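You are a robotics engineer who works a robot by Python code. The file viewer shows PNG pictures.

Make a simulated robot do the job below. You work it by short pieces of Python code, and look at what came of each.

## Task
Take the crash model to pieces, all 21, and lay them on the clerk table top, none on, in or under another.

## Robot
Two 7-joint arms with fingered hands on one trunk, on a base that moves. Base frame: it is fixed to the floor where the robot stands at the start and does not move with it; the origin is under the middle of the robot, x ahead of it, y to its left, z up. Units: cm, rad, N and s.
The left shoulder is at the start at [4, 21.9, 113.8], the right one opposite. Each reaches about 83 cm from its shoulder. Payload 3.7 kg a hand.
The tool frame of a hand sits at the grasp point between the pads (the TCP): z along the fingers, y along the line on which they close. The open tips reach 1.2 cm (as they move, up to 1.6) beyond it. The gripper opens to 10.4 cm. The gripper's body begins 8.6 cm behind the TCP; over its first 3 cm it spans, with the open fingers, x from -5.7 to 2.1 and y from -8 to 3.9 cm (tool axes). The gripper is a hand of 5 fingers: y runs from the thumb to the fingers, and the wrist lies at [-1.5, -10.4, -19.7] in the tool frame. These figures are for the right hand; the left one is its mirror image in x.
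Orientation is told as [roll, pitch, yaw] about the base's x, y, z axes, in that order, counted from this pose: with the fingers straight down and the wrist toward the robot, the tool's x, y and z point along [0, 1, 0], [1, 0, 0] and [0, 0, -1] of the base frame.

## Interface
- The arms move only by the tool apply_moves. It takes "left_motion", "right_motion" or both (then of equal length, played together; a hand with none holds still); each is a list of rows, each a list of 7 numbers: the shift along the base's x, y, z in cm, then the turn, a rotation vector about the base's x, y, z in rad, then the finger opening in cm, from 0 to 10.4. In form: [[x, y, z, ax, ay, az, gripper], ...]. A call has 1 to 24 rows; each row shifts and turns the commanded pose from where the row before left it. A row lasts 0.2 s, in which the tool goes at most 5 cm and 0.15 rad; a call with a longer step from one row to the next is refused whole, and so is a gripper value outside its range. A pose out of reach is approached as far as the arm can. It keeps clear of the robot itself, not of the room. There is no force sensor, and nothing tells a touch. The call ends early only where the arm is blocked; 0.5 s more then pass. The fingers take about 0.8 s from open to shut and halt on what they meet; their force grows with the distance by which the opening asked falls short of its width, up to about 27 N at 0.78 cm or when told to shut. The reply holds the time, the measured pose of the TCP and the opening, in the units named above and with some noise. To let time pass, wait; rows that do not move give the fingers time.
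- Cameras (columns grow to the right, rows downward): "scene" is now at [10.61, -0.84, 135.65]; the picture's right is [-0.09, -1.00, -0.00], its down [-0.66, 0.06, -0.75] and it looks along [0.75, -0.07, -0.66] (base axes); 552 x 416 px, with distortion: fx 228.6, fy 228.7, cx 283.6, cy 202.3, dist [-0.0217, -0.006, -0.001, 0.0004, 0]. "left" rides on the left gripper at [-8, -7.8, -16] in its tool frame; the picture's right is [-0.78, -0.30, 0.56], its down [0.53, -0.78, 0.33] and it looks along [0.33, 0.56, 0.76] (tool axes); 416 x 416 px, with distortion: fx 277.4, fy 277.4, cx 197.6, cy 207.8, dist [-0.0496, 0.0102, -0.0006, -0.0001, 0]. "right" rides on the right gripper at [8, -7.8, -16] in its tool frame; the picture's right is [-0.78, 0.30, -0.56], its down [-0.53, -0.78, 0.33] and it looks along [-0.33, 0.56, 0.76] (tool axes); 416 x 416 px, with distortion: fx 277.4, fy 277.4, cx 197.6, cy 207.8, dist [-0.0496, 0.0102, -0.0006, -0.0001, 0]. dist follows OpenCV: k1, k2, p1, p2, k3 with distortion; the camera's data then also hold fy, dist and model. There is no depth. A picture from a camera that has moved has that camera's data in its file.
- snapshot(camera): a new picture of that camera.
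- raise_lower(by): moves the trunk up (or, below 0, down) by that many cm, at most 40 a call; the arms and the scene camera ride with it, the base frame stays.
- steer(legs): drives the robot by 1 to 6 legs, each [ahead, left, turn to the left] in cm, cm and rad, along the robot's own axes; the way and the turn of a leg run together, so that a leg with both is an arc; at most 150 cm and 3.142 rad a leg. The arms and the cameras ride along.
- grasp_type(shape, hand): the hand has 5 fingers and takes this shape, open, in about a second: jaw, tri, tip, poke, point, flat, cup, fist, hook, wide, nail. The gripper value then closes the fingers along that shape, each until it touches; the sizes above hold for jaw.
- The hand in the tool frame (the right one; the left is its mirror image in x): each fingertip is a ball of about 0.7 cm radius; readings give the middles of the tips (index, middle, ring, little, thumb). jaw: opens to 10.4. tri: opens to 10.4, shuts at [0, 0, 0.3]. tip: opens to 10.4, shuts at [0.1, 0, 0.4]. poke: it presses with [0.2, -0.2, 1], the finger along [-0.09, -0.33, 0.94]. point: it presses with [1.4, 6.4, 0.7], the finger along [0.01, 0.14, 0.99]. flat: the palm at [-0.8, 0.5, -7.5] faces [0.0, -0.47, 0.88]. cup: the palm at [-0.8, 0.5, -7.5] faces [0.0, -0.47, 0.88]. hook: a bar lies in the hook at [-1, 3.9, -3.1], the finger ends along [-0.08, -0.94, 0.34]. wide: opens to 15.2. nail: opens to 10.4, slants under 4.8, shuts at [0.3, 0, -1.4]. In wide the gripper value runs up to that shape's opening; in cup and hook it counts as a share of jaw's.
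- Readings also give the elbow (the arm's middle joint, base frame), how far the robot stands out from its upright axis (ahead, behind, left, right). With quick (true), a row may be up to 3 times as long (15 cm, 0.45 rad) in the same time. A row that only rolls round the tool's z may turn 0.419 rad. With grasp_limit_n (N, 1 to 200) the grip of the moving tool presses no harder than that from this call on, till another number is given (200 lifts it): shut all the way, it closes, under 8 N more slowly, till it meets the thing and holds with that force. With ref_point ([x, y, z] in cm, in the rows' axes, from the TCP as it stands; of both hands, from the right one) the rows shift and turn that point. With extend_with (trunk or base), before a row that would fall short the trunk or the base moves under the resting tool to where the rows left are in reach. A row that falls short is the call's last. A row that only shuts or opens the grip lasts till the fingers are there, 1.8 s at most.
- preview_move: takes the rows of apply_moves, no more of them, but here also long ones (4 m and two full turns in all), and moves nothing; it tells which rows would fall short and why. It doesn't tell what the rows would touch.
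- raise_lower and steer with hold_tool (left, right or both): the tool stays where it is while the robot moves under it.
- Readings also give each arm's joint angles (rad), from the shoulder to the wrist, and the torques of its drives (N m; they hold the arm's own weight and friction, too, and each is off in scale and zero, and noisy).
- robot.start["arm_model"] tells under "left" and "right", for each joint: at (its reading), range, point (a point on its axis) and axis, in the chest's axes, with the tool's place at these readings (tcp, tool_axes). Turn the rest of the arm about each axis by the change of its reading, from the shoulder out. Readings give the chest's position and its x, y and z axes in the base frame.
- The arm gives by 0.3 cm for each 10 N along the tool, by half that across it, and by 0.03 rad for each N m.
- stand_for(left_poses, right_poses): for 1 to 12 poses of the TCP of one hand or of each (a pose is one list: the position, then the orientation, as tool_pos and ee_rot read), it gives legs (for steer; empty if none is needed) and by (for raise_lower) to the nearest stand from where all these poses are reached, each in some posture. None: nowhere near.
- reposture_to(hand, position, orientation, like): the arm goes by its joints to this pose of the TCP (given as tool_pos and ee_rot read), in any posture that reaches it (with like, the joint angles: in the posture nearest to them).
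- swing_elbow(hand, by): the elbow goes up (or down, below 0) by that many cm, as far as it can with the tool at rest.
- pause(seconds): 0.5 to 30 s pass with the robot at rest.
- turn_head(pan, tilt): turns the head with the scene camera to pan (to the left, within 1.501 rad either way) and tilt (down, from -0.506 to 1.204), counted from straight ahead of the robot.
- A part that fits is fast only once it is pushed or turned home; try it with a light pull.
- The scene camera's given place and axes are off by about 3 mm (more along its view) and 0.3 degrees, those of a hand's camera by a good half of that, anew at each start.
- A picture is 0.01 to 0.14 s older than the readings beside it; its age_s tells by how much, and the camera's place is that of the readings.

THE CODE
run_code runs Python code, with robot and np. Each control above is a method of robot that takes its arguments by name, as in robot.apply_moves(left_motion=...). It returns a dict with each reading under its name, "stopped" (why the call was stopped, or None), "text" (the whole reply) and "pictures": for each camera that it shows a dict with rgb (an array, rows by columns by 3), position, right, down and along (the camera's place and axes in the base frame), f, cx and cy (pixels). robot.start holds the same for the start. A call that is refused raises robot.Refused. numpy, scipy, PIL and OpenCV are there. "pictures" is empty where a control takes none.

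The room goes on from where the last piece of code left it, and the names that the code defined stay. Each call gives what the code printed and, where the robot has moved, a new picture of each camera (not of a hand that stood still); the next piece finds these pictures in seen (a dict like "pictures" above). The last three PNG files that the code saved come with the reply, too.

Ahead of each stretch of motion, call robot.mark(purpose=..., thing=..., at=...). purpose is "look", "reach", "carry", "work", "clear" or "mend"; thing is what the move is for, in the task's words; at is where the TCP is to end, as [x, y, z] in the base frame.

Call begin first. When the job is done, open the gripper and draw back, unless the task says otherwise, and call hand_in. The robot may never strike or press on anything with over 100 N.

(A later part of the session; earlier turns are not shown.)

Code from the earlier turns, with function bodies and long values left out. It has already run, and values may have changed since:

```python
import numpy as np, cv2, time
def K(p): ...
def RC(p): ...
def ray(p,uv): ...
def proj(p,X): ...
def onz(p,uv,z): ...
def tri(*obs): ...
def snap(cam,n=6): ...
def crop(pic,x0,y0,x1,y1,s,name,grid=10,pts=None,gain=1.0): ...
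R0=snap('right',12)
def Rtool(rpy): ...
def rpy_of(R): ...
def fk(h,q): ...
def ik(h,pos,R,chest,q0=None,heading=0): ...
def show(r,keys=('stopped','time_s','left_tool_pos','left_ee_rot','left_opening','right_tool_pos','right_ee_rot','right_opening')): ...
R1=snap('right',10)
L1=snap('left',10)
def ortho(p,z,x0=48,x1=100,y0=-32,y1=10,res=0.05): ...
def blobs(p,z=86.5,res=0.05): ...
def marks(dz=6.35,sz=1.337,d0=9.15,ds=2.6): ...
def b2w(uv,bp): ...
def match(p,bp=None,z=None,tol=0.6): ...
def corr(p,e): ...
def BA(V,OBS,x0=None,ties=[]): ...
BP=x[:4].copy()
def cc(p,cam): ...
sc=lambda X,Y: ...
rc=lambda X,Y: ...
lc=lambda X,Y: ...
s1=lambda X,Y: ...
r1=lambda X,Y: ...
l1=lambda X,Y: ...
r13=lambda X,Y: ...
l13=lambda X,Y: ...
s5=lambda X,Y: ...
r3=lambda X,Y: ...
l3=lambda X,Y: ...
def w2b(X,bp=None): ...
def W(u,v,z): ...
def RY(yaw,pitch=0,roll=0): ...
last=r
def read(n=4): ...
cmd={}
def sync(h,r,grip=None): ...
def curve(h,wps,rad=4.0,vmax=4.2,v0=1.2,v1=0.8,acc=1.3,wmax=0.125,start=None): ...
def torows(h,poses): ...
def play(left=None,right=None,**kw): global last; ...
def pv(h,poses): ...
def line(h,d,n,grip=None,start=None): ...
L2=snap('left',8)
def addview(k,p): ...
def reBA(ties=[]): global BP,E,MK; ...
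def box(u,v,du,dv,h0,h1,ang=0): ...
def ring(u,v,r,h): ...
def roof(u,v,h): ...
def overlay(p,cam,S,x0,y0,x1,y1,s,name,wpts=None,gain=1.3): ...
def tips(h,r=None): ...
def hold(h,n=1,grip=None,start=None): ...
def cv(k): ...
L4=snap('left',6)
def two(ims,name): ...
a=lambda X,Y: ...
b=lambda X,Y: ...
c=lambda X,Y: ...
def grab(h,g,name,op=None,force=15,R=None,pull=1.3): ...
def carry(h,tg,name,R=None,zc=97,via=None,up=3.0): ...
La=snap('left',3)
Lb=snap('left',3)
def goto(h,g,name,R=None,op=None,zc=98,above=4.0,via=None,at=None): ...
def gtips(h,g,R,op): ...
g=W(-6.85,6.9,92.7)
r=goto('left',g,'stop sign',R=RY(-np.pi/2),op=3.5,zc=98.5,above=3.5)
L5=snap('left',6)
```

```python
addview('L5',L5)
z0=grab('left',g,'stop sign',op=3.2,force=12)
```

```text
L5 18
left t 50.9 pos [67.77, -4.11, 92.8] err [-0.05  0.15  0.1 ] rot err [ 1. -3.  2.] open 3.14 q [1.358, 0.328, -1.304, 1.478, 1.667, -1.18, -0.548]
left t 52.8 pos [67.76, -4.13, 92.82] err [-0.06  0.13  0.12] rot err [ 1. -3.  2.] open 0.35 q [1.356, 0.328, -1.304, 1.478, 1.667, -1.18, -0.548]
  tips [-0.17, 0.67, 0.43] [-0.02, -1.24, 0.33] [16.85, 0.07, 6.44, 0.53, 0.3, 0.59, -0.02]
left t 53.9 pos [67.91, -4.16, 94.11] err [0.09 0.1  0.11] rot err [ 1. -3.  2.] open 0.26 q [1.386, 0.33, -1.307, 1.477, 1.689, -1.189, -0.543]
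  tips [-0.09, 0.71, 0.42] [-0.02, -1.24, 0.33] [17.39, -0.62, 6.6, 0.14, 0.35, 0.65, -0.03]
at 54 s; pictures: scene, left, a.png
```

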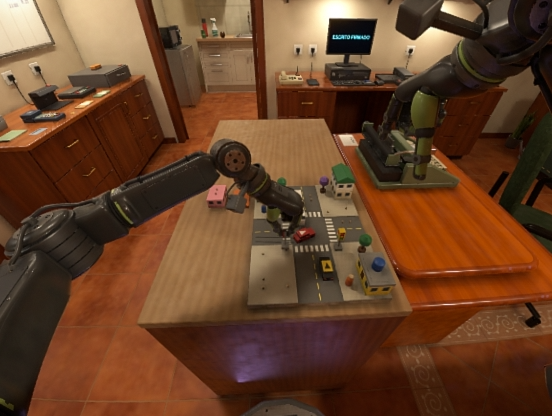

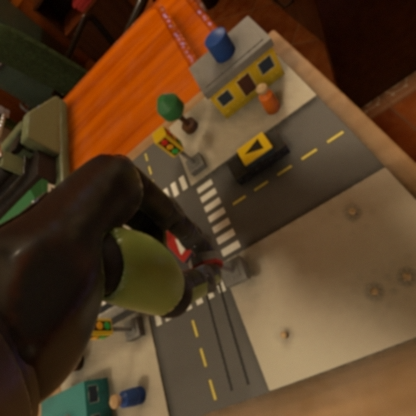

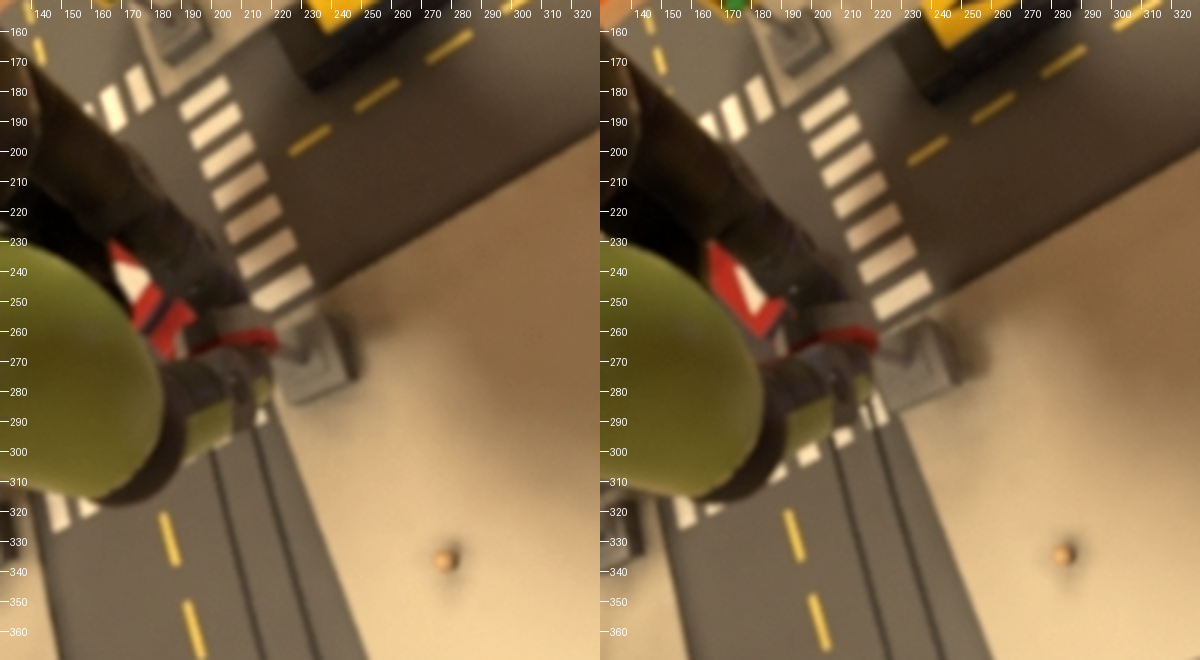

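```python
def release(h,name,op):
    A=snap(h,3)
    robot.mark(purpose='clear',thing=name,at=(cmd[h][0]+[0,0,5]).tolist())
    r=play(**{h:hold(h,1,op)})
    Bq=snap(h,3)
    bx=(130,150,330,370) if h=='left' else (70,150,270,370)
    two([crop(A,*bx,3,None,gain=1.4),crop(Bq,*bx,3,None,gain=1.4)],'b.png')
r=carry('left',W(8.6,33.6,91.2),'stop sign',R=RY(-0.6),zc=97.5)
release('left','stop sign',2.8)
```

```text
left t 59.8 pos [84.43, 21.73, 91.19] err [-0.04  0.02 -0.01] rot err [ 4. -0. -1.] open 0.28 q [1.391, 0.688, -1.33, 1.21, 1.494, -0.998, -0.173]
  torq [17.77, 0.33, 6.17, 0.31, 0.04, 0.81, 0.03]
left t 61.3 pos [84.44, 21.72, 91.18] err [-0.03  0.01 -0.02] rot err [ 4. -0. -1.] open 2.9 q [1.391, 0.686, -1.33, 1.21, 1.494, -0.998, -0.173]
at 61 s; pictures: scene, left, b.png
```

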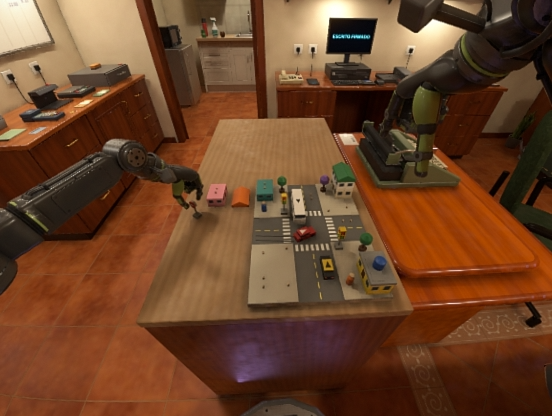

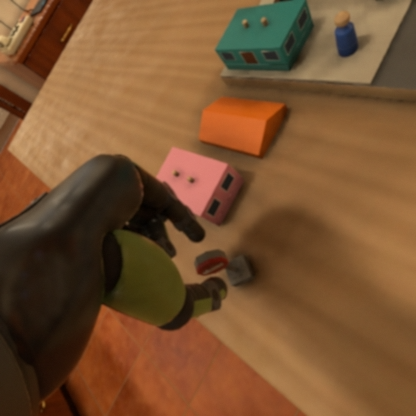

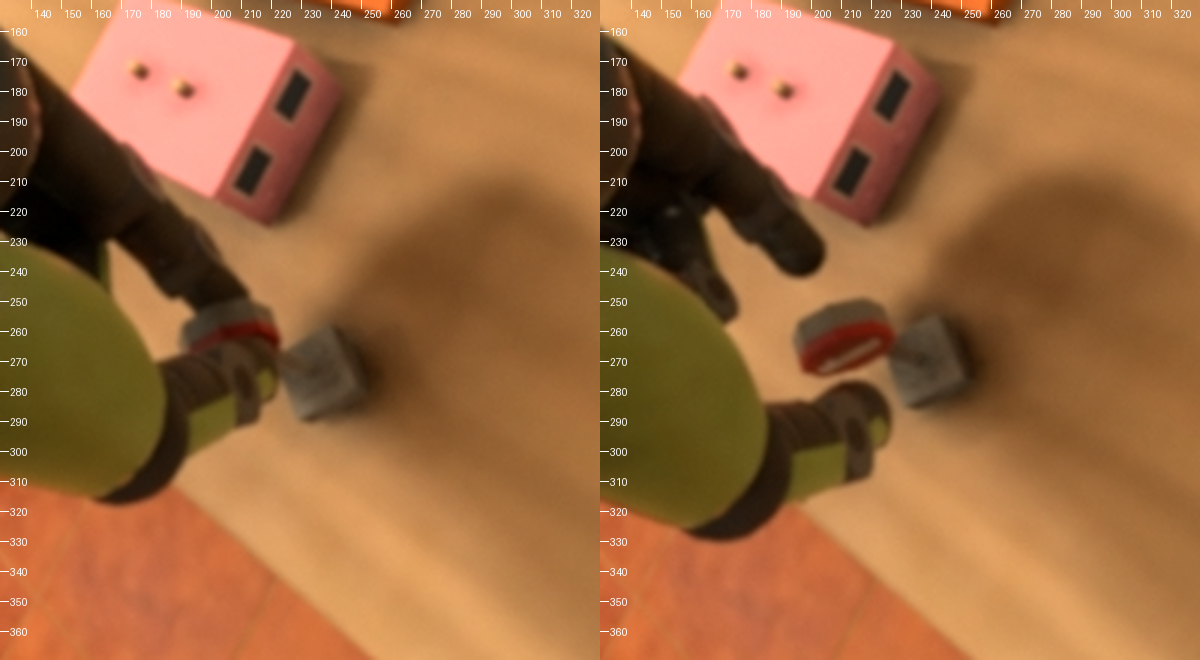

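```python
S6=snap('scene',4);s=cc(S6,'S')
crop(S6,0,40,280,416,3,'a.png',gain=1.5,grid=20)
for uv in [(25,235),(88,241),(130,190),(158,160)]: print(uv,onz(s,uv,0))
print(last['chest position'],last['trunk travel left (down, up)'],last['stands out'])
ch=np.array([21.3,10.5,113.7]);q0=last['right_joint angles']
for n,p,yaw in [('tank',W(-16.1,-12.6,93.4),0),('tank',W(-16.1,-12.6,99),0),('gray',W(-16.1,-12.6,91.5),0),('yellow',W(-16.1,-12.6,89.6),0),('person',W(-17,-7,89.5),0),('taxi',W(-13,-2.5,88),1.57),('green',W(16.1,-12.6,95.5),0),('green',W(16.1,-12.6,100),0),('cream',W(16.1,-12.6,89.5),0),('purple',W(16.9,-7,91.5),0),
   ('C1',W(-16.5,34,88),0),('C2',W(-5.5,34,88),0),('A1',W(-16.5,20.5,88),0),('A1',W(-16.5,20.5,98),0),('M',W(8.6,27.5,90),0.3),('M',W(3.6,33.5,90),0.4)]:
    q,e=ik('right',p,RY(yaw),ch,q0=[1.3,.6,-1.3,1.6,-2.2,1.3,-2.3]);print(n,p,'%.2f'%e,q,fk('right',q)[2][3]+ch)
```

```text
(25, 235) [162.71 192.69   0.  ]
(88, 241) [152.68 136.97   0.  ]
(130, 190) [214.44 129.71   0.  ]
(158, 160) [268.51 120.06   0.  ]
[20.91, 0.88, 113.54] [-37.6, 9.5] [69.3, 36.0, 47.6, 52.6]
tank [ 57.69 -23.32  93.4 ] 0.00 [ 1.3   1.65 -1.34  2.41 -2.09  1.11 -2.2 ] [ 24.67 -43.14 114.38]
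tank [ 57.69 -23.32  99.  ] 0.00 [ 1.42  1.63 -1.21  2.39 -1.89  1.26 -2.28] [ 25.04 -43.14 114.51]
gray [ 57.69 -23.32  91.5 ] 0.00 [ 1.26  1.64 -1.38  2.41 -2.17  1.06 -2.16] [ 24.85 -43.14 114.26]
yellow [ 57.69 -23.32  89.6 ] 0.00 [ 1.22  1.63 -1.42  2.4  -2.25  1.01 -2.12] [ 25.15 -43.14 114.09]
person [ 57.05 -17.69  89.5 ] 0.00 [ 1.17  1.47 -1.37  2.5  -2.36  1.21 -1.92] [ 29.94 -42.73 112.17]
taxi [ 61.25 -13.37  88.  ] 9.61 [ 2.13  0.99 -2.56  2.26 -2.07  0.45 -2.99] [ 41.36 -37.35 122.15]
green [ 89.86 -24.79  95.5 ] 0.00 [ 1.42  0.68 -1.17  0.94 -2.02  1.12 -2.86] [ 50.66 -29.99 110.66]
green [ 89.86 -24.79 100.  ] 0.00 [ 1.49  0.67 -1.14  0.92 -2.02  1.21 -2.89] [ 51.12 -29.57 112.61]
cream [ 89.86 -24.79  89.5 ] 0.00 [ 1.32  0.68 -1.19  0.93 -2.04  1.   -2.84] [ 50.3  -29.87 108.11]
purple [ 90.91 -19.23  91.5 ] 0.00 [ 1.37  0.59 -1.22  0.95 -2.09  1.06 -2.73] [ 52.05 -27.51 109.01]
C1 [59.41 23.25 88.  ] 0.00 [ 1.29 -0.1  -1.54  1.78 -2.47  1.86 -1.37] [ 55.24  -6.31 105.07]
C2 [70.4  22.75 88.  ] 0.00 [ 1.38 -0.06 -1.55  1.45 -2.41  1.57 -1.59] [ 56.06  -7.37 107.86]
A1 [58.8   9.76 88.  ] 0.00 [ 1.29  0.33 -1.55  2.2  -2.46  1.85 -1.37] [ 54.55 -19.84 105.36]
A1 [58.8   9.76 98.  ] 0.00 [ 1.51  0.31 -1.37  2.21 -2.15  1.94 -1.37] [ 55.89 -19.11 112.41]
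M [84.19 15.61 90.  ] 0.00 [ 1.37  0.07 -1.35  1.07 -2.28  1.17 -2.35] [ 56.34 -11.49 107.96]
M [79.47 21.83 90.  ] 0.00 [ 1.36 -0.02 -1.38  1.15 -2.31  1.21 -2.29] [ 56.18  -8.9  107.61]
at 63 s; pictures: a.png
```

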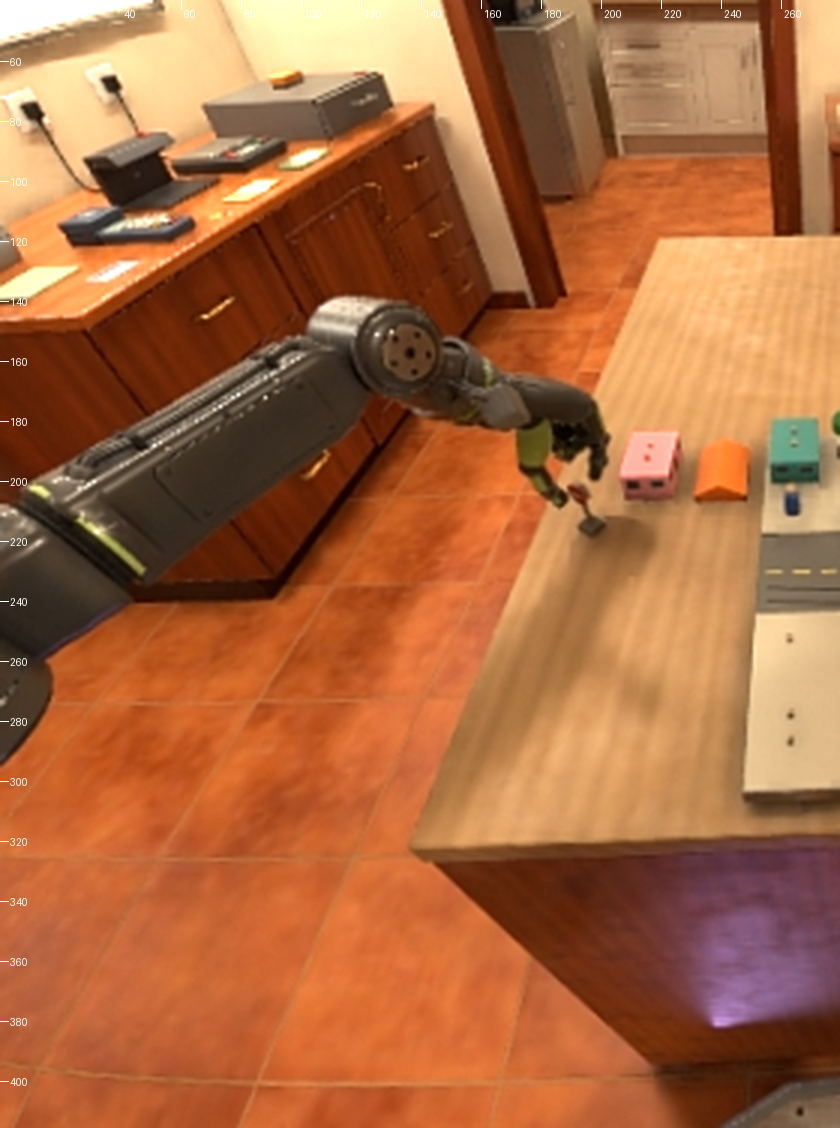

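```python
reBA()
def car(u,v,ang):
    c,s=np.cos(ang),np.sin(ang)
    return box(u,v,5.8,2.3,.35,1.35,ang)+box(u-.4*c,v-.4*s,3.1,2.1,1.35,2.3,ang)
S=car(-2.35,1.55,np.radians(-64))+car(-12.9,-2.5,0)
overlay(L4,'L',S,235,55,416,190,7,'a.png',gain=2)
overlay(L5,'L',S,160,130,310,290,7,'b.png',gain=2.2)
overlay(R1,'R',S,5,185,90,305,8,'c.png',gain=1.6)
```

```text
[74.261, -11.51, 86.739, -0.046, 6.392, 1.346, 9.219, 2.603] [0.061, 0.055, 0.177, 0.002]
[[ 0.24  0.07  0.43 -0.02 -0.27  0.39]
 [ 0.07 -0.06 -0.37  0.14 -0.16 -0.03]
 [ 0.11  0.11 -0.    0.29 -0.15  0.17]]
rms 1.0111620328016 [-0.   -0.05  0.  ]
at 63 s; pictures: a.png, b.png, c.png
```

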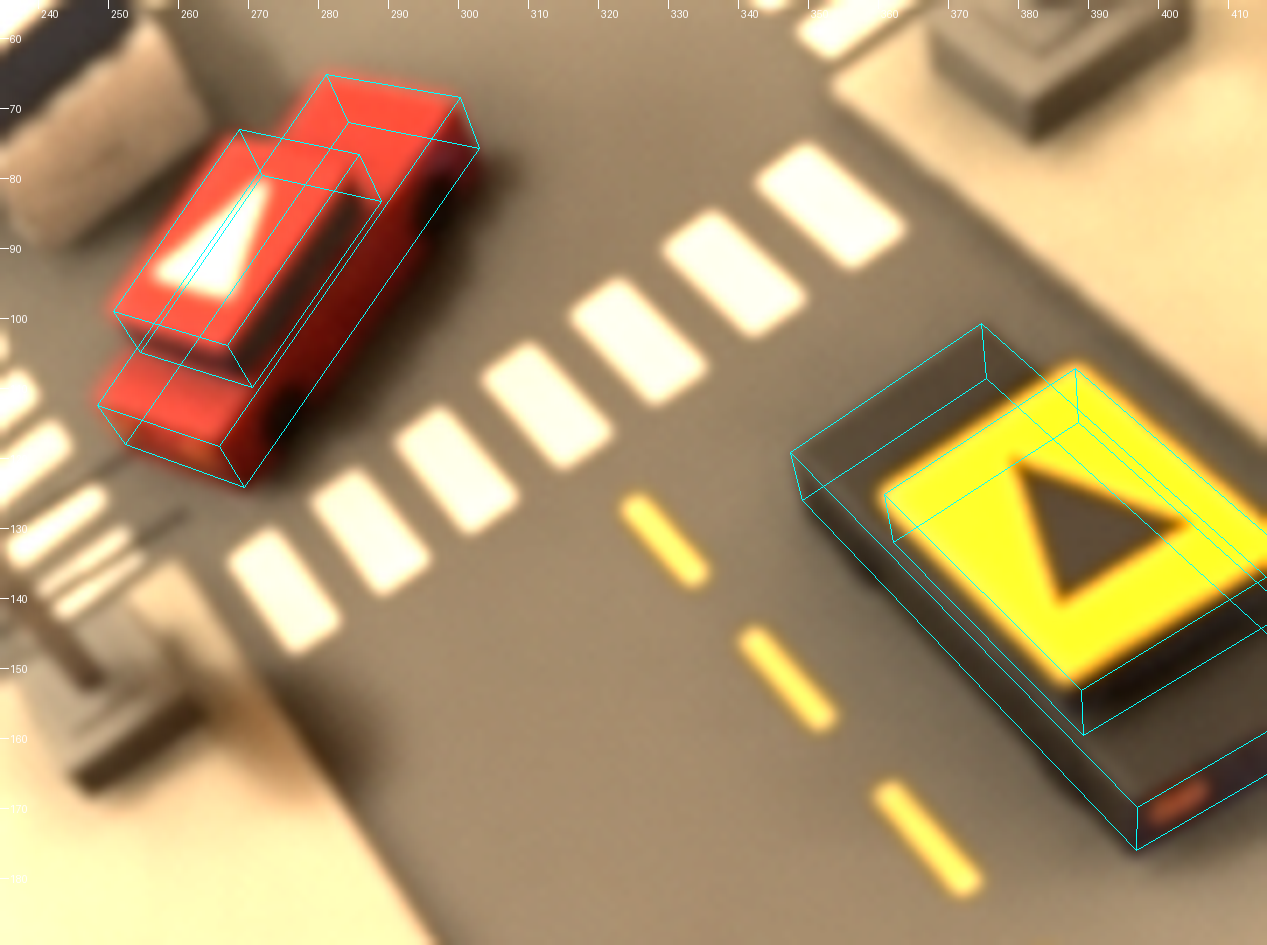

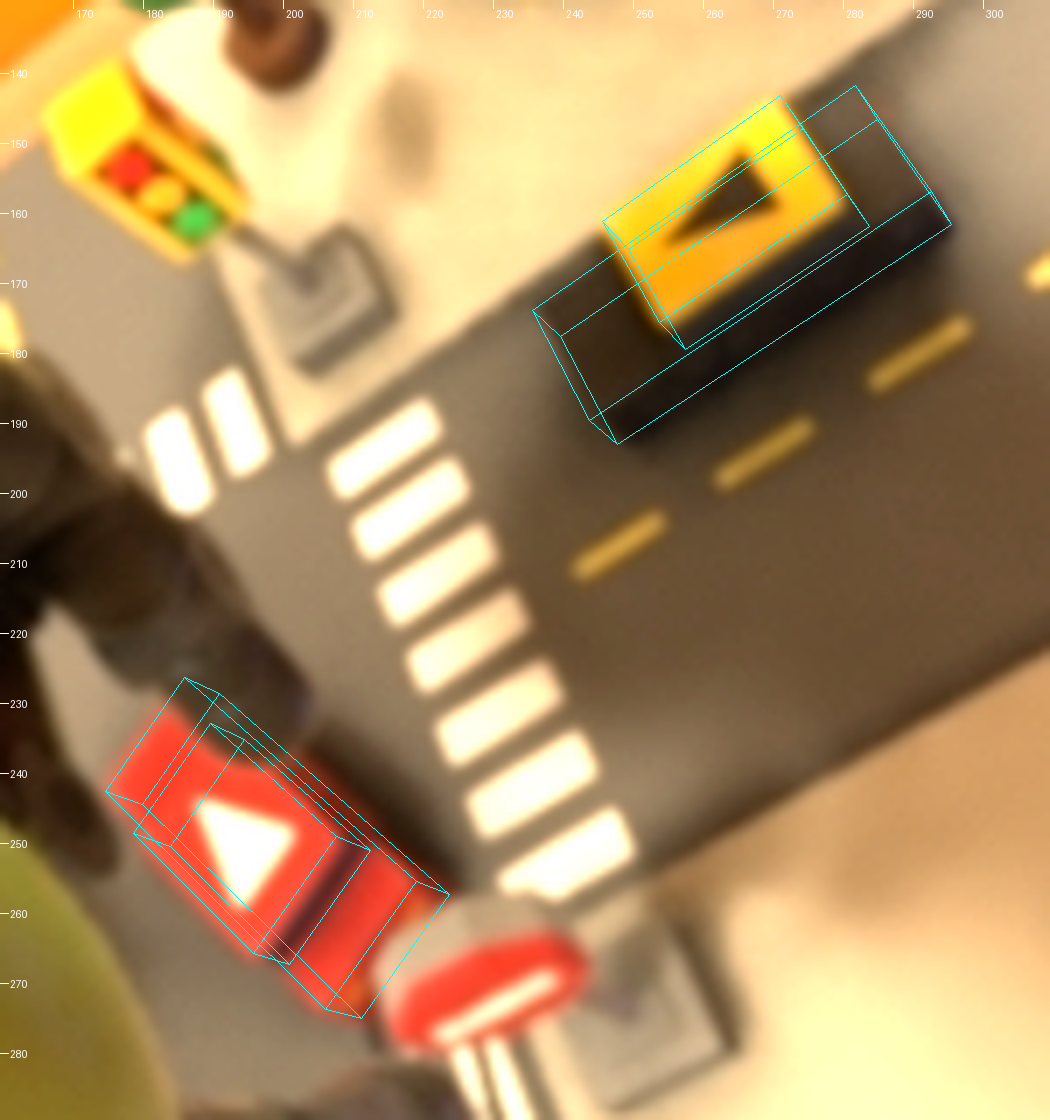

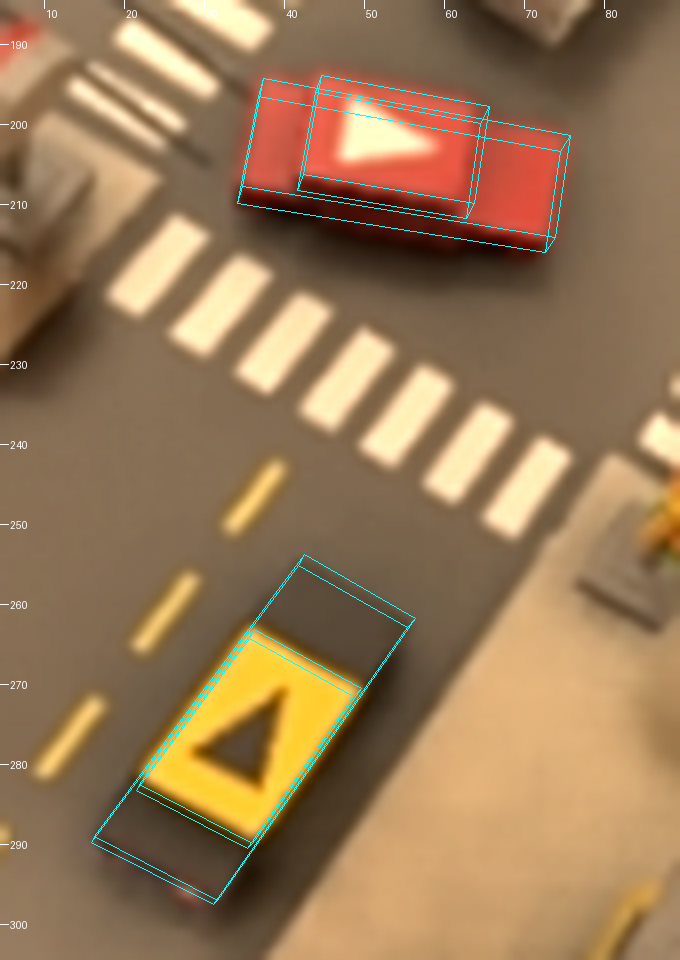

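```python
YB=BP[3];ZR=86.72
# name: [u,v,du,dv,ztop,ang]
OB={'board':[0,0,41.6,31.7,86.72,0],'yellow':[-16.1,-12.6,7.7,5.1,91.0,0],'gray':[-16.1,-12.6,8.1,5.5,91.7,0],'tank':[-16.1,-12.6,2.3,2.3,94.05,0],
'cream1':[16.1,-12.6,7.7,5.1,90.6,0],'cream2':[16.1,-12.6,7.7,5.1,93.9,0],'green':[16.1,-12.6,8.1,5.5,96.1,0],'teal':[16.1,12.55,7.7,5.1,90.4,0],
'tree1':[16.88,6.97,2.8,2.8,93,0],'purple':[16.88,-6.97,2.8,2.8,93,0],'tree2':[-8,-12.72,2.8,2.8,93,0],'tl1':[6.72,6.75,1.8,1.8,94.1,0],'tl2':[-6.75,-6.75,1.8,1.8,94.1,0],
'blue':[7.95,12.72,1.5,1.5,90.9,0],'orangep':[-16.92,-6.97,1.5,1.5,90.9,0],'bus':[7.9,2.52,11.9,3.1,90.65,0],'red':[-2.35,1.55,5.8,2.3,89.05,np.radians(-64)],'taxi':[-12.9,-2.5,5.8,2.3,89.05,0],
'oroof':[15.95,20.65,8.1,5.5,87.5,0],'pink':[16.3,28.5,7.7,5.1,89.0,0],'stop':[8.4,33.8,2.3,2.3,92.2,0]}
def spheres(h,op):
    ch=[[(0,op/2+.7,.3,.75),(.3,max(op/2+.6,3.3),-3.6,1.0),(.8,2.6,-8,1.4)],
        [(0,-op/2-.9,.05,.95),(0,-max(op/2+.9,op/4+2.2),-2.6,1.15),(.2,-4.4,-5.5,1.6),(-.3,-5.5,-9.5,2.5)],
        [(-.9,.3,-3.2,.9),(-1,3.2,-3.2,.95),(-1.2,2.6,-8,1.3)],[(-2.5,0,-3.8,.9),(-2.7,3,-3.6,.95),(-2.9,2.4,-8,1.3)],[(-3.8,-.3,-4.7,.9),(-4.5,2.2,-4.3,.95),(-4.6,2,-8,1.2)],
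        [(-3,-4,-11,3),(-1.5,-10.4,-19.7,5.5)],[(8,-7.8,-17,3),(3,-9,-18,1.5)]]
    S=np.vstack([np.linspace(c[i],c[i+1],5) for c in ch for i in range(len(c)-1)])
    if h=='left': S[:,0]*=-1
    return S
def clear(h,poses,skip=(),top=3):
    out={}
    c,s=np.cos(BP[3]),np.sin(BP[3])
    for n,(p,R,op) in enumerate(poses):
        S=spheres(h,op);X=p+S[:,:3]@R.T
        U=c*(X[:,0]-BP[0])+s*(X[:,1]-BP[1]);Vv=-s*(X[:,0]-BP[0])+c*(X[:,1]-BP[1])
        for k,(u,v,du,dv,zt,a) in OB.items():
            if k in skip: continue
            x=np.cos(a)*(U-u)+np.sin(a)*(Vv-v);y=-np.sin(a)*(U-u)+np.cos(a)*(Vv-v)
            d=np.sqrt(np.maximum(abs(x)-du/2,0)**2+np.maximum(abs(y)-dv/2,0)**2+np.maximum(X[:,2]-zt,0)**2)-S[:,3]
            if k not in out or d.min()<out[k][0]: out[k]=(round(float(d.min()),2),n,int(d.argmin()))
    return sorted(out.items(),key=lambda t:t[1][0])[:top]
def goto(h,g,name,key,R=None,op=None,zc=98,above=3.5,via=None,minc=.4,dry=False,skip=()):
    p0=cmd[h][0];g=np.array(g,float)
    w=[(np.array([p0[0],p0[1],zc]),None,None)] if p0[2]<zc-.5 else []
    if via is not None: w+=[(np.array(v,float),None,None) for v in via]
    if zc>g[2]+above+.5: w+=[(np.array([g[0],g[1],zc]),R,op),(g+[0,0,above],None,None)]
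    else: w+=[(g+[0,0,above],R,op)]
    ps=curve(h,w,rad=[3]+[4]*len(w),v0=1.3)
    full=ps+line(h,[0,0,-above],4,start=ps[-1])
    t=pv(h,full);cl=clear(h,full[1:],skip=(key,'board')+tuple(skip));print('rows',len(ps),'clear',cl)
    if not t.startswith('every row'): print(t);raise RuntimeError('reach')
    if dry: return ps
    if cl[0][1][0]<minc: raise RuntimeError('clearance')
    robot.mark(purpose='reach',thing=name,at=g.tolist())
    return play(**{h:ps})
g=W(-2.35,1.55,88.0)
r=goto('left',g,'red car','red',R=RY(np.radians(-64)),op=7.6,zc=97.5,via=[W(0,18,97.5)],minc=.2)
L6=snap('left',4)
overlay(L6,'L',car(-2.35,1.55,np.radians(-64)),100,130,330,360,4,'a.png',wpts=gtips('left',g,cmd['left'][1],5.8))
```

```text
rows 14 clear [('bus', (0.46, 16, 38)), ('stop', (3.03, 0, 0)), ('tl1', (4.16, 16, 53))]
left t 69.2 pos [72.05, -9.83, 91.73] err [0.07 0.02 0.23] rot err [-2.  1.  2.] open 7.69 q [1.388, 0.182, -1.396, 1.374, 1.363, -1.021, 0.005]
at 69 s; pictures: scene, left, a.png
```

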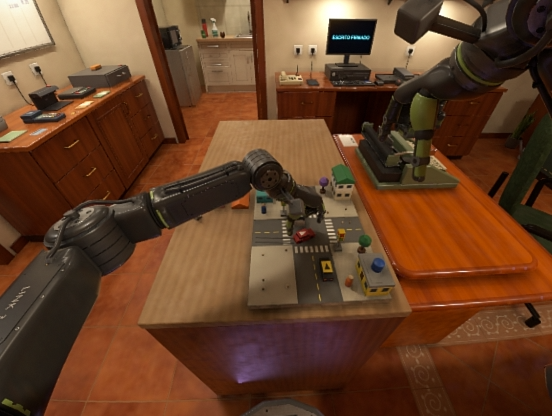

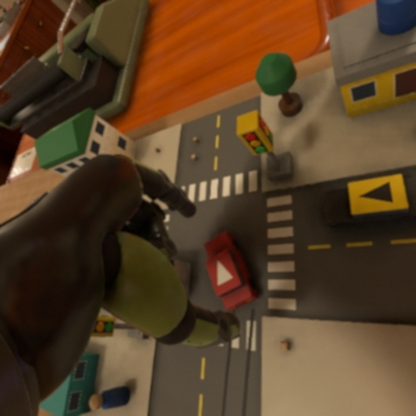

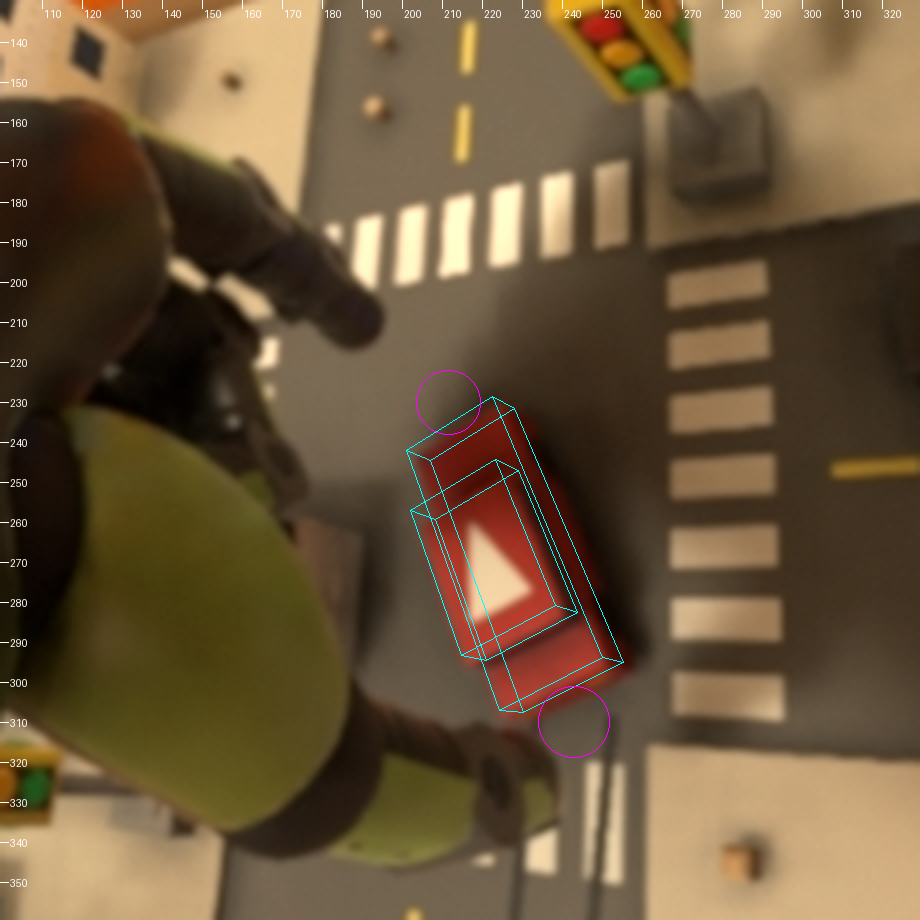

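```python
z0=grab('left',W(-2.4,1.6,87.95),'red car',op=7.4,force=15)
```

```text
left t 70.2 pos [71.93, -9.81, 88.02] err [-0.01 -0.01  0.07] rot err [-3.  1. -0.] open 7.5 q [1.323, 0.183, -1.421, 1.361, 1.318, -0.97, -0.01]
left t 71.9 pos [71.92, -9.8, 87.97] err [-0.02  0.    0.02] rot err [-1.  1. -0.] open 5.47 q [1.323, 0.183, -1.421, 1.361, 1.316, -0.969, -0.01]
  tips [-0.01, 3.5, 0.35] [0.04, -3.29, 0.32] [17.45, -1.41, 6.52, 0.95, -0.05, 0.82, 0.0]
left t 73.1 pos [71.87, -9.68, 89.28] err [-0.07  0.12  0.03] rot err [-3.  2. -2.] open 5.26 q [1.342, 0.185, -1.407, 1.372, 1.328, -0.991, -0.003]
  tips [-0.01, 3.5, 0.35] [-0.03, -3.17, 0.33] [18.03, -0.65, 6.6, 0.51, 0.08, 0.71, -0.06]
at 73 s; pictures: scene, left, a.png
```

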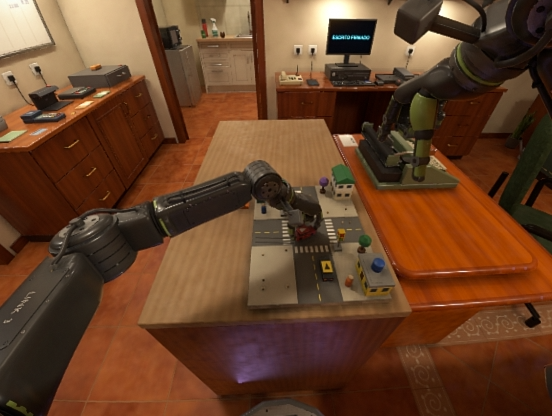

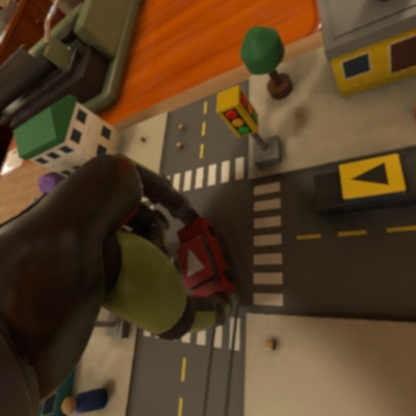

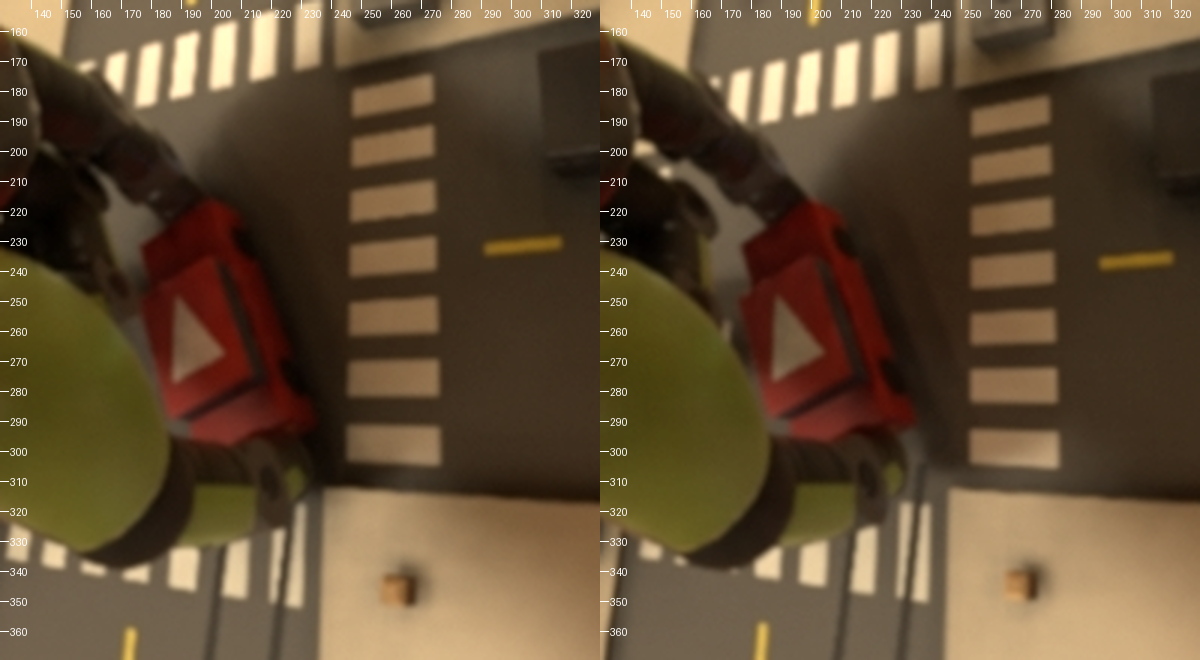

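```python
def carry(h,uvz,name,key,R=None,zc=97,via=None,up=3.0,op=3,ob=None,minc=.3,skip=()):
    p0=cmd[h][0];tg=W(*uvz)
    w=[(np.array([p0[0],p0[1],zc]),None,None)]
    if via is not None: w+=[(np.array(v,float),None,None) for v in via]
    w+=[(np.array([tg[0],tg[1],zc]),R,None),(tg,None,None)]
    ps=curve(h,w,rad=[up]+[6]*(len(w)-3)+[3],v1=.45,v0=1.5)
    t=pv(h,ps)
    if not t.startswith('every row'): print(t);raise RuntimeError('reach')
    cl=clear(h,[[p[0],p[1],op] for p in ps],skip=(key,)+tuple(skip));print('rows',len(ps),'clear',cl)
    if cl[0][1][0]<minc: raise RuntimeError('clearance')
    robot.mark(purpose='carry',thing=name,at=tg.tolist())
    r=play(**{h:ps});print('  torq',r[h+'_joint torques'])
    o=OB[key];o[4]+=uvz[2]-z0;o[0],o[1]=uvz[:2]
    if ob is not None: o[5]=ob
    return r
r=carry('left',(-14,33.3,86.6),'red car','red',R=RY(-np.pi/2),zc=94,op=7,ob=np.pi/2)
release('left','red car',7.0)
g=W(-12.9,-2.5,87.95)
r=goto('left',g,'taxi','taxi',R=RY(0),op=7.4,zc=93.5,minc=.2)
L7=snap('left',4)
overlay(L7,'L',car(-12.9,-2.5,0),100,130,330,360,4,'a.png',wpts=gtips('left',g,cmd['left'][1],5.8),gain=1.8)
```

```text
rows 14 clear [('bus', (3.28, 0, 0)), ('board', (3.52, 0, 0)), ('tl1', (4.54, 0, 48))]
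left t 79.1 pos [61.74, 22.48, 86.65] err [-0.06  0.09  0.05] rot err [-1.  2.  4.] open 5.21 q [1.08, 1.079, -1.183, 1.812, 1.881, -1.204, -1.026]
  torq [11.45, 4.09, 6.22, 0.93, 0.48, 0.5, 0.02]
left t 80.4 pos [61.74, 22.49, 86.65] err [-0.06  0.1   0.05] rot err [-1.  2.  4.] open 7.26 q [1.08, 1.079, -1.183, 1.812, 1.883, -1.204, -1.026]
rows 18 clear [('tl2', (2.13, 20, 7)), ('orangep', (2.41, 20, 17)), ('red', (3.31, 0, 10))]
left t 85.6 pos [61.27, -13.42, 91.3] err [ 0.01 -0.   -0.15] rot err [ 2. -2.  3.] open 7.52 q [1.477, -0.099, -1.581, 1.716, 0.838, -1.703, 1.726]
at 86 s; pictures: scene, left, b.png, a.png
```

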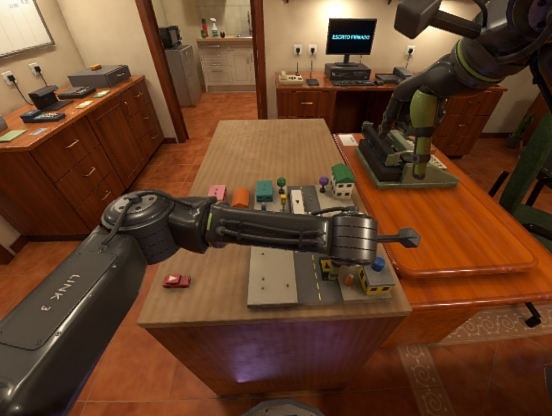

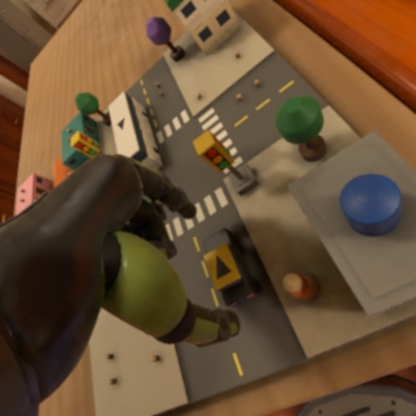

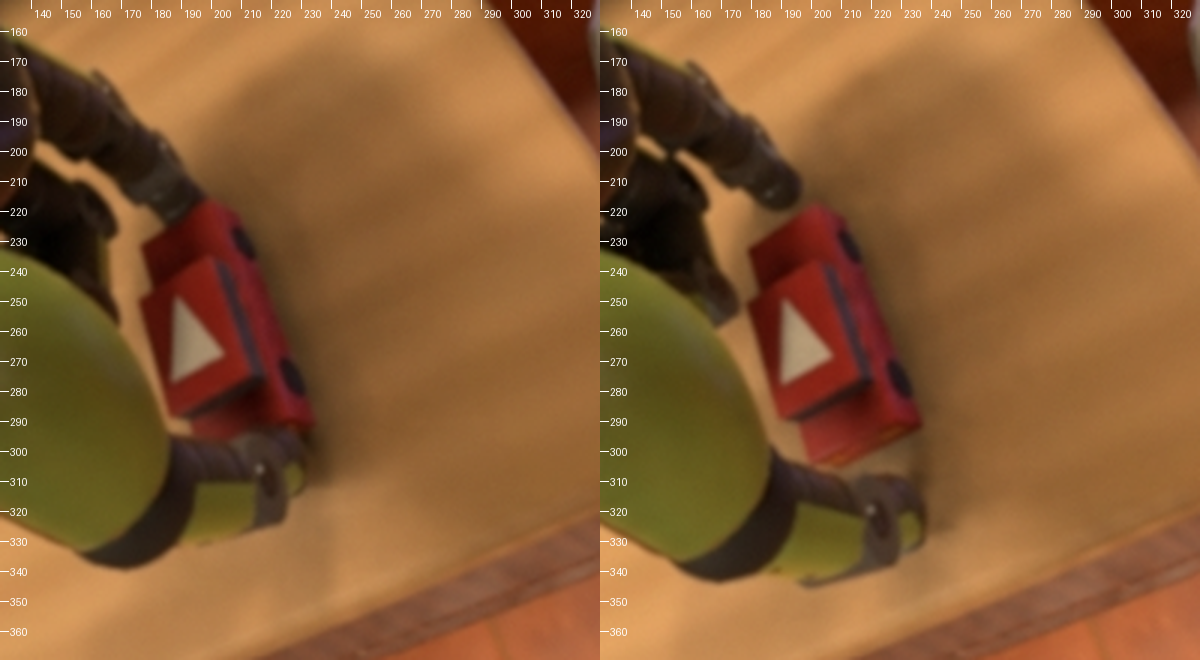

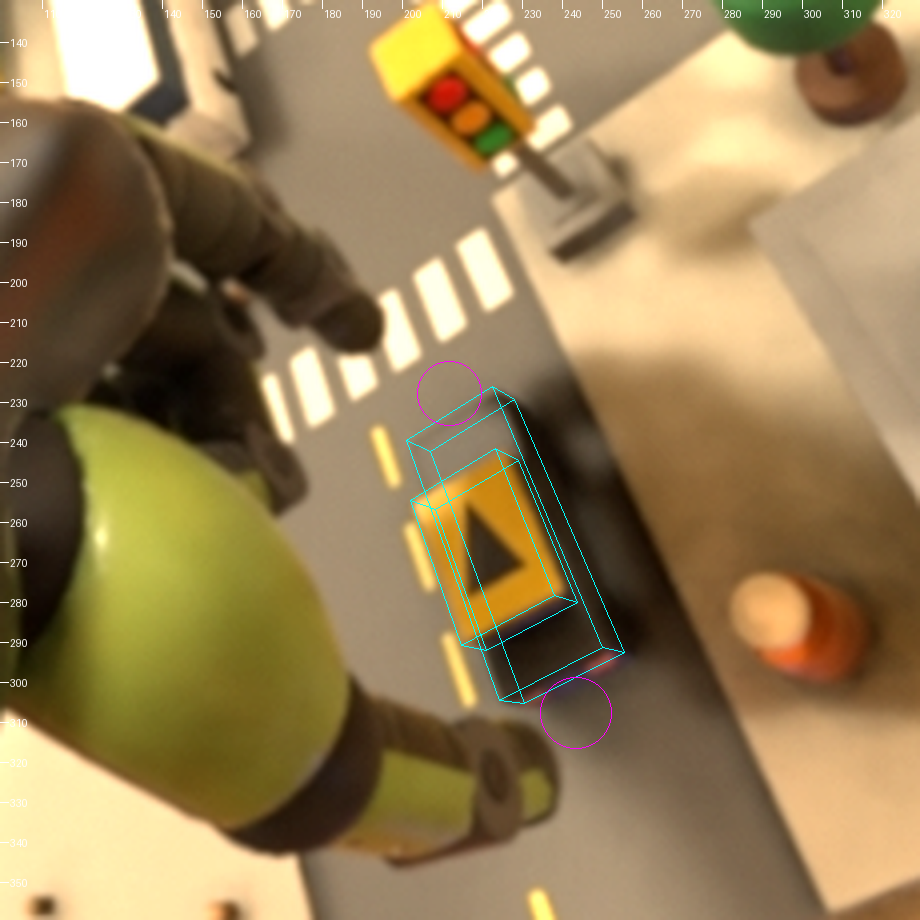

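```python
addview('L7',L7);addview('L6',L6)
z0=grab('left',W(-12.9,-2.5,87.98),'taxi',force=15)
```

```text
L7 21
L6 21
left t 86.7 pos [61.24, -13.56, 87.96] err [-0.02 -0.14 -0.02] rot err [ 2. -2.  3.] open 7.52 q [1.442, -0.101, -1.649, 1.703, 0.798, -1.653, 1.758]
left t 88.4 pos [61.21, -13.54, 87.92] err [-0.05 -0.12 -0.06] rot err [ 2. -0.  3.] open 5.68 q [1.44, -0.101, -1.649, 1.703, 0.798, -1.653, 1.759]
  tips [-0.04, 3.67, 0.37] [-0.05, -3.23, 0.33] [14.26, -1.21, 6.16, -0.22, -0.81, -0.09, -0.02]
left t 89.5 pos [61.39, -13.29, 89.33] err [0.13 0.13 0.05] rot err [ 2. -2.  3.] open 5.15 q [1.457, -0.098, -1.625, 1.709, 0.815, -1.669, 1.745]
  tips [-0.06, 3.66, 0.42] [0.01, -3.12, 0.26] [14.37, -0.9, 6.2, -0.2, -0.71, -0.04, 0.0]
at 90 s; pictures: scene, left, a.png
```

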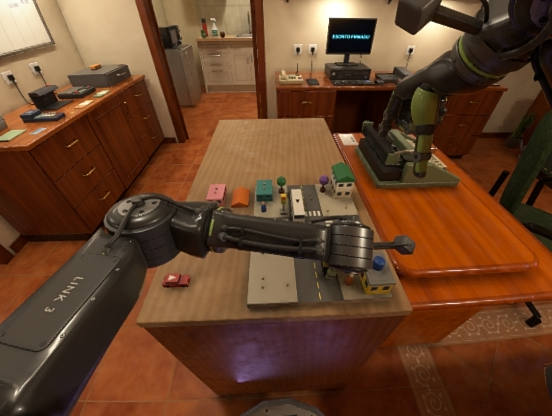

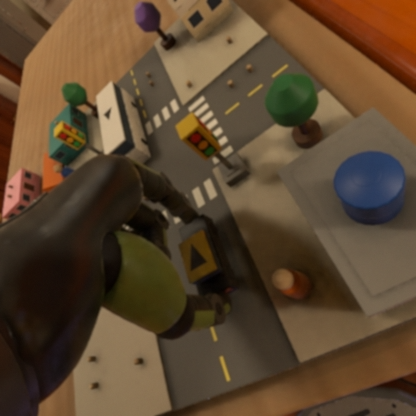

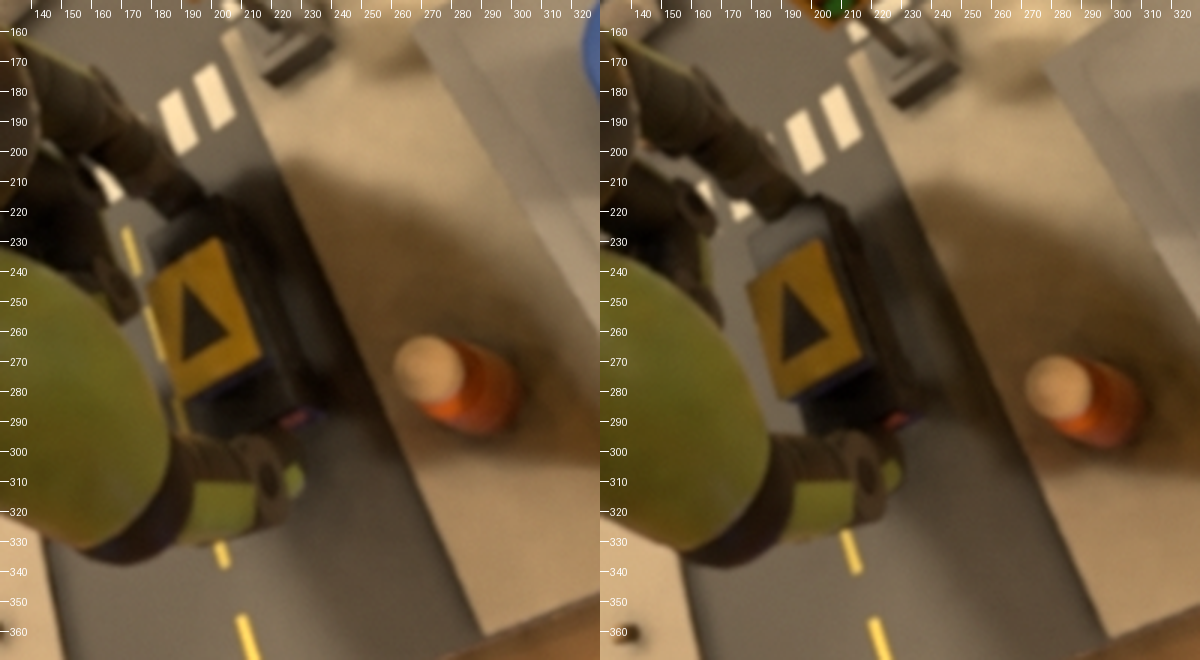

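```python
r=carry('left',(-18.6,33.3,86.55),'taxi','taxi',R=RY(-np.pi/2),zc=93.5,op=7,ob=np.pi/2)
release('left','taxi',7.0)
```

```text
rows 19 clear [('red', (1.63, 18, 39)), ('tl2', (2.44, 0, 4)), ('orangep', (2.86, 0, 10))]
left t 96.3 pos [57.21, 22.7, 86.57] err [0.01 0.1  0.02] rot err [ 1. -2. -3.] open 5.14 q [1.26, 1.218, -1.478, 1.986, 1.937, -1.037, -1.028]
  torq [10.03, 1.83, 5.88, 0.59, 0.44, 0.51, 0.02]
left t 97.7 pos [57.2, 22.69, 86.57] err [-0.    0.09  0.02] rot err [ 1. -2. -3.] open 7.2 q [1.26, 1.218, -1.478, 1.986, 1.937, -1.037, -1.028]
at 98 s; pictures: scene, left, b.png
```

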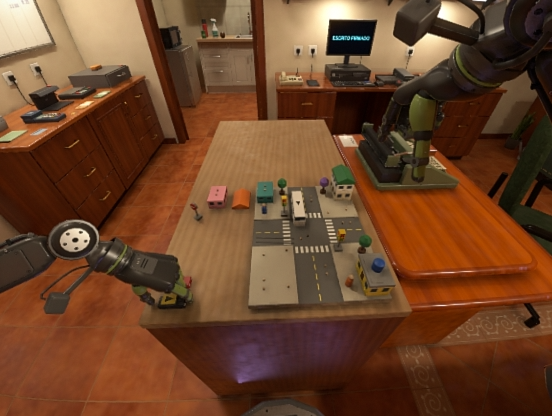

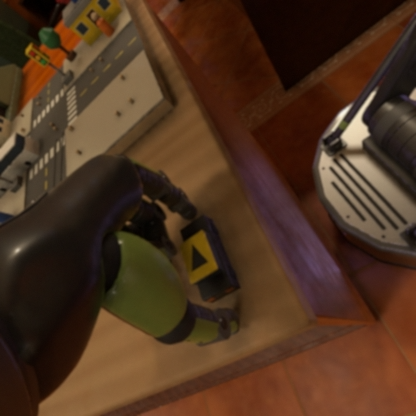

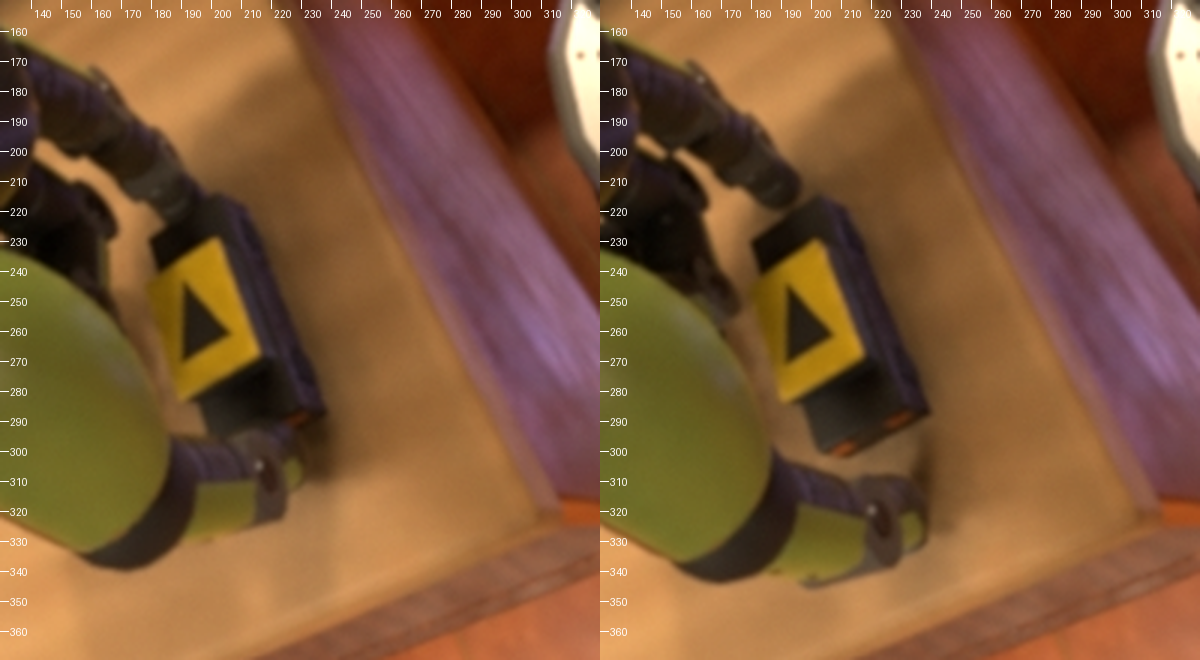

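```python
pk=np.array([57,36,100.])
ps=curve('left',[(cmd['left'][0]+[0,0,7],None,None),(pk,RY(-1.15),None)],rad=[4],v0=1.3)
print(pv('left',ps),clear('left',ps[1:]))
robot.mark(purpose='clear',thing='taxi',at=pk.tolist())
r=play(left=ps)
robot.mark(purpose='reach',thing='blue water tank',at=W(-16.1,-12.6,93.3).tolist())
r=robot.steer(legs=[[0,8.5,0]]);last=r
show(r,('stopped','time_s','left_tool_pos','left_ee_rot','right_tool_pos','right_ee_rot','robot x, y, heading','chest position','right_joint angles'))
sync('left',r);sync('right',r)
g=W(-16.1,-12.58,93.3)
r=goto('right',g,'blue water tank','tank',R=RY(0),op=4.4,zc=101,above=4,skip=('gray',))
R2=snap('right',6);S7=snap('scene',4);L8=snap('left',4)
addview('R2',R2)
S=box(-16.1,-12.6,8.1,5.5,4.2,5.0)+ring(-16.1,-12.6,1.12,5)+ring(-16.1,-12.6,1.12,7.3)+ring(-16.92,-6.97,.75,.2)+ring(-16.92,-6.97,.75,2.9)+box(-16.1,-12.6,7.7,5.1,.2,4.2)
overlay(R2,'R',S,30,150,280,400,4,'a.png',wpts=list(tips('right')[[0,4]])+gtips('right',g,cmd['right'][1],2.2),gain=1.4)
```

```text
every row is in reach
left fingertips at the last pose, as now bent (base frame): [[58.6, 32.1, 99.6], [57.7, 36.6, 104.7], [59.1, 37.5, 105.6], [60.2, 38.1, 106.2], [55.4, 40.0, 99.7]] [('taxi', (3.03, 0, 0)), ('red', (4.38, 0, 0)), ('board', (13.54, 0, 0))]
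left t 101.6 pos [56.97, 35.85, 100.16] err [-0.03 -0.15  0.16] rot err [-6. -2.  2.] open 7.21 q [1.449, 1.562, -1.243, 1.915, 2.121, -1.321, -0.846]
stopped None
time_s 103.2
left_tool_pos [57.28, 44.54, 100.04]
left_ee_rot [0.0, -0.005, -1.197]
right_tool_pos [61.74, -12.21, 118.21]
right_ee_rot [-0.004, 0.001, -0.002]
robot x, y, heading [20.96, 9.43, -0.005]
chest position [20.87, 9.72, 113.71]
right_joint angles [1.738, 0.855, -0.843, 2.016, -1.714, 2.016, -2.128]
rows 9 clear [('yellow', (1.25, 11, 0)), ('tree2', (3.01, 11, 1)), ('orangep', (4.66, 11, 10))]
right t 106.0 pos [57.44, -23.72, 97.49] err [-0.16 -0.38  0.19] rot err [ 3.  3. -0.] open 4.32 q [1.309, 1.609, -1.157, 2.403, -1.943, 1.243, -2.236]
R2 32
at 106 s; pictures: scene, right, left, a.png
```

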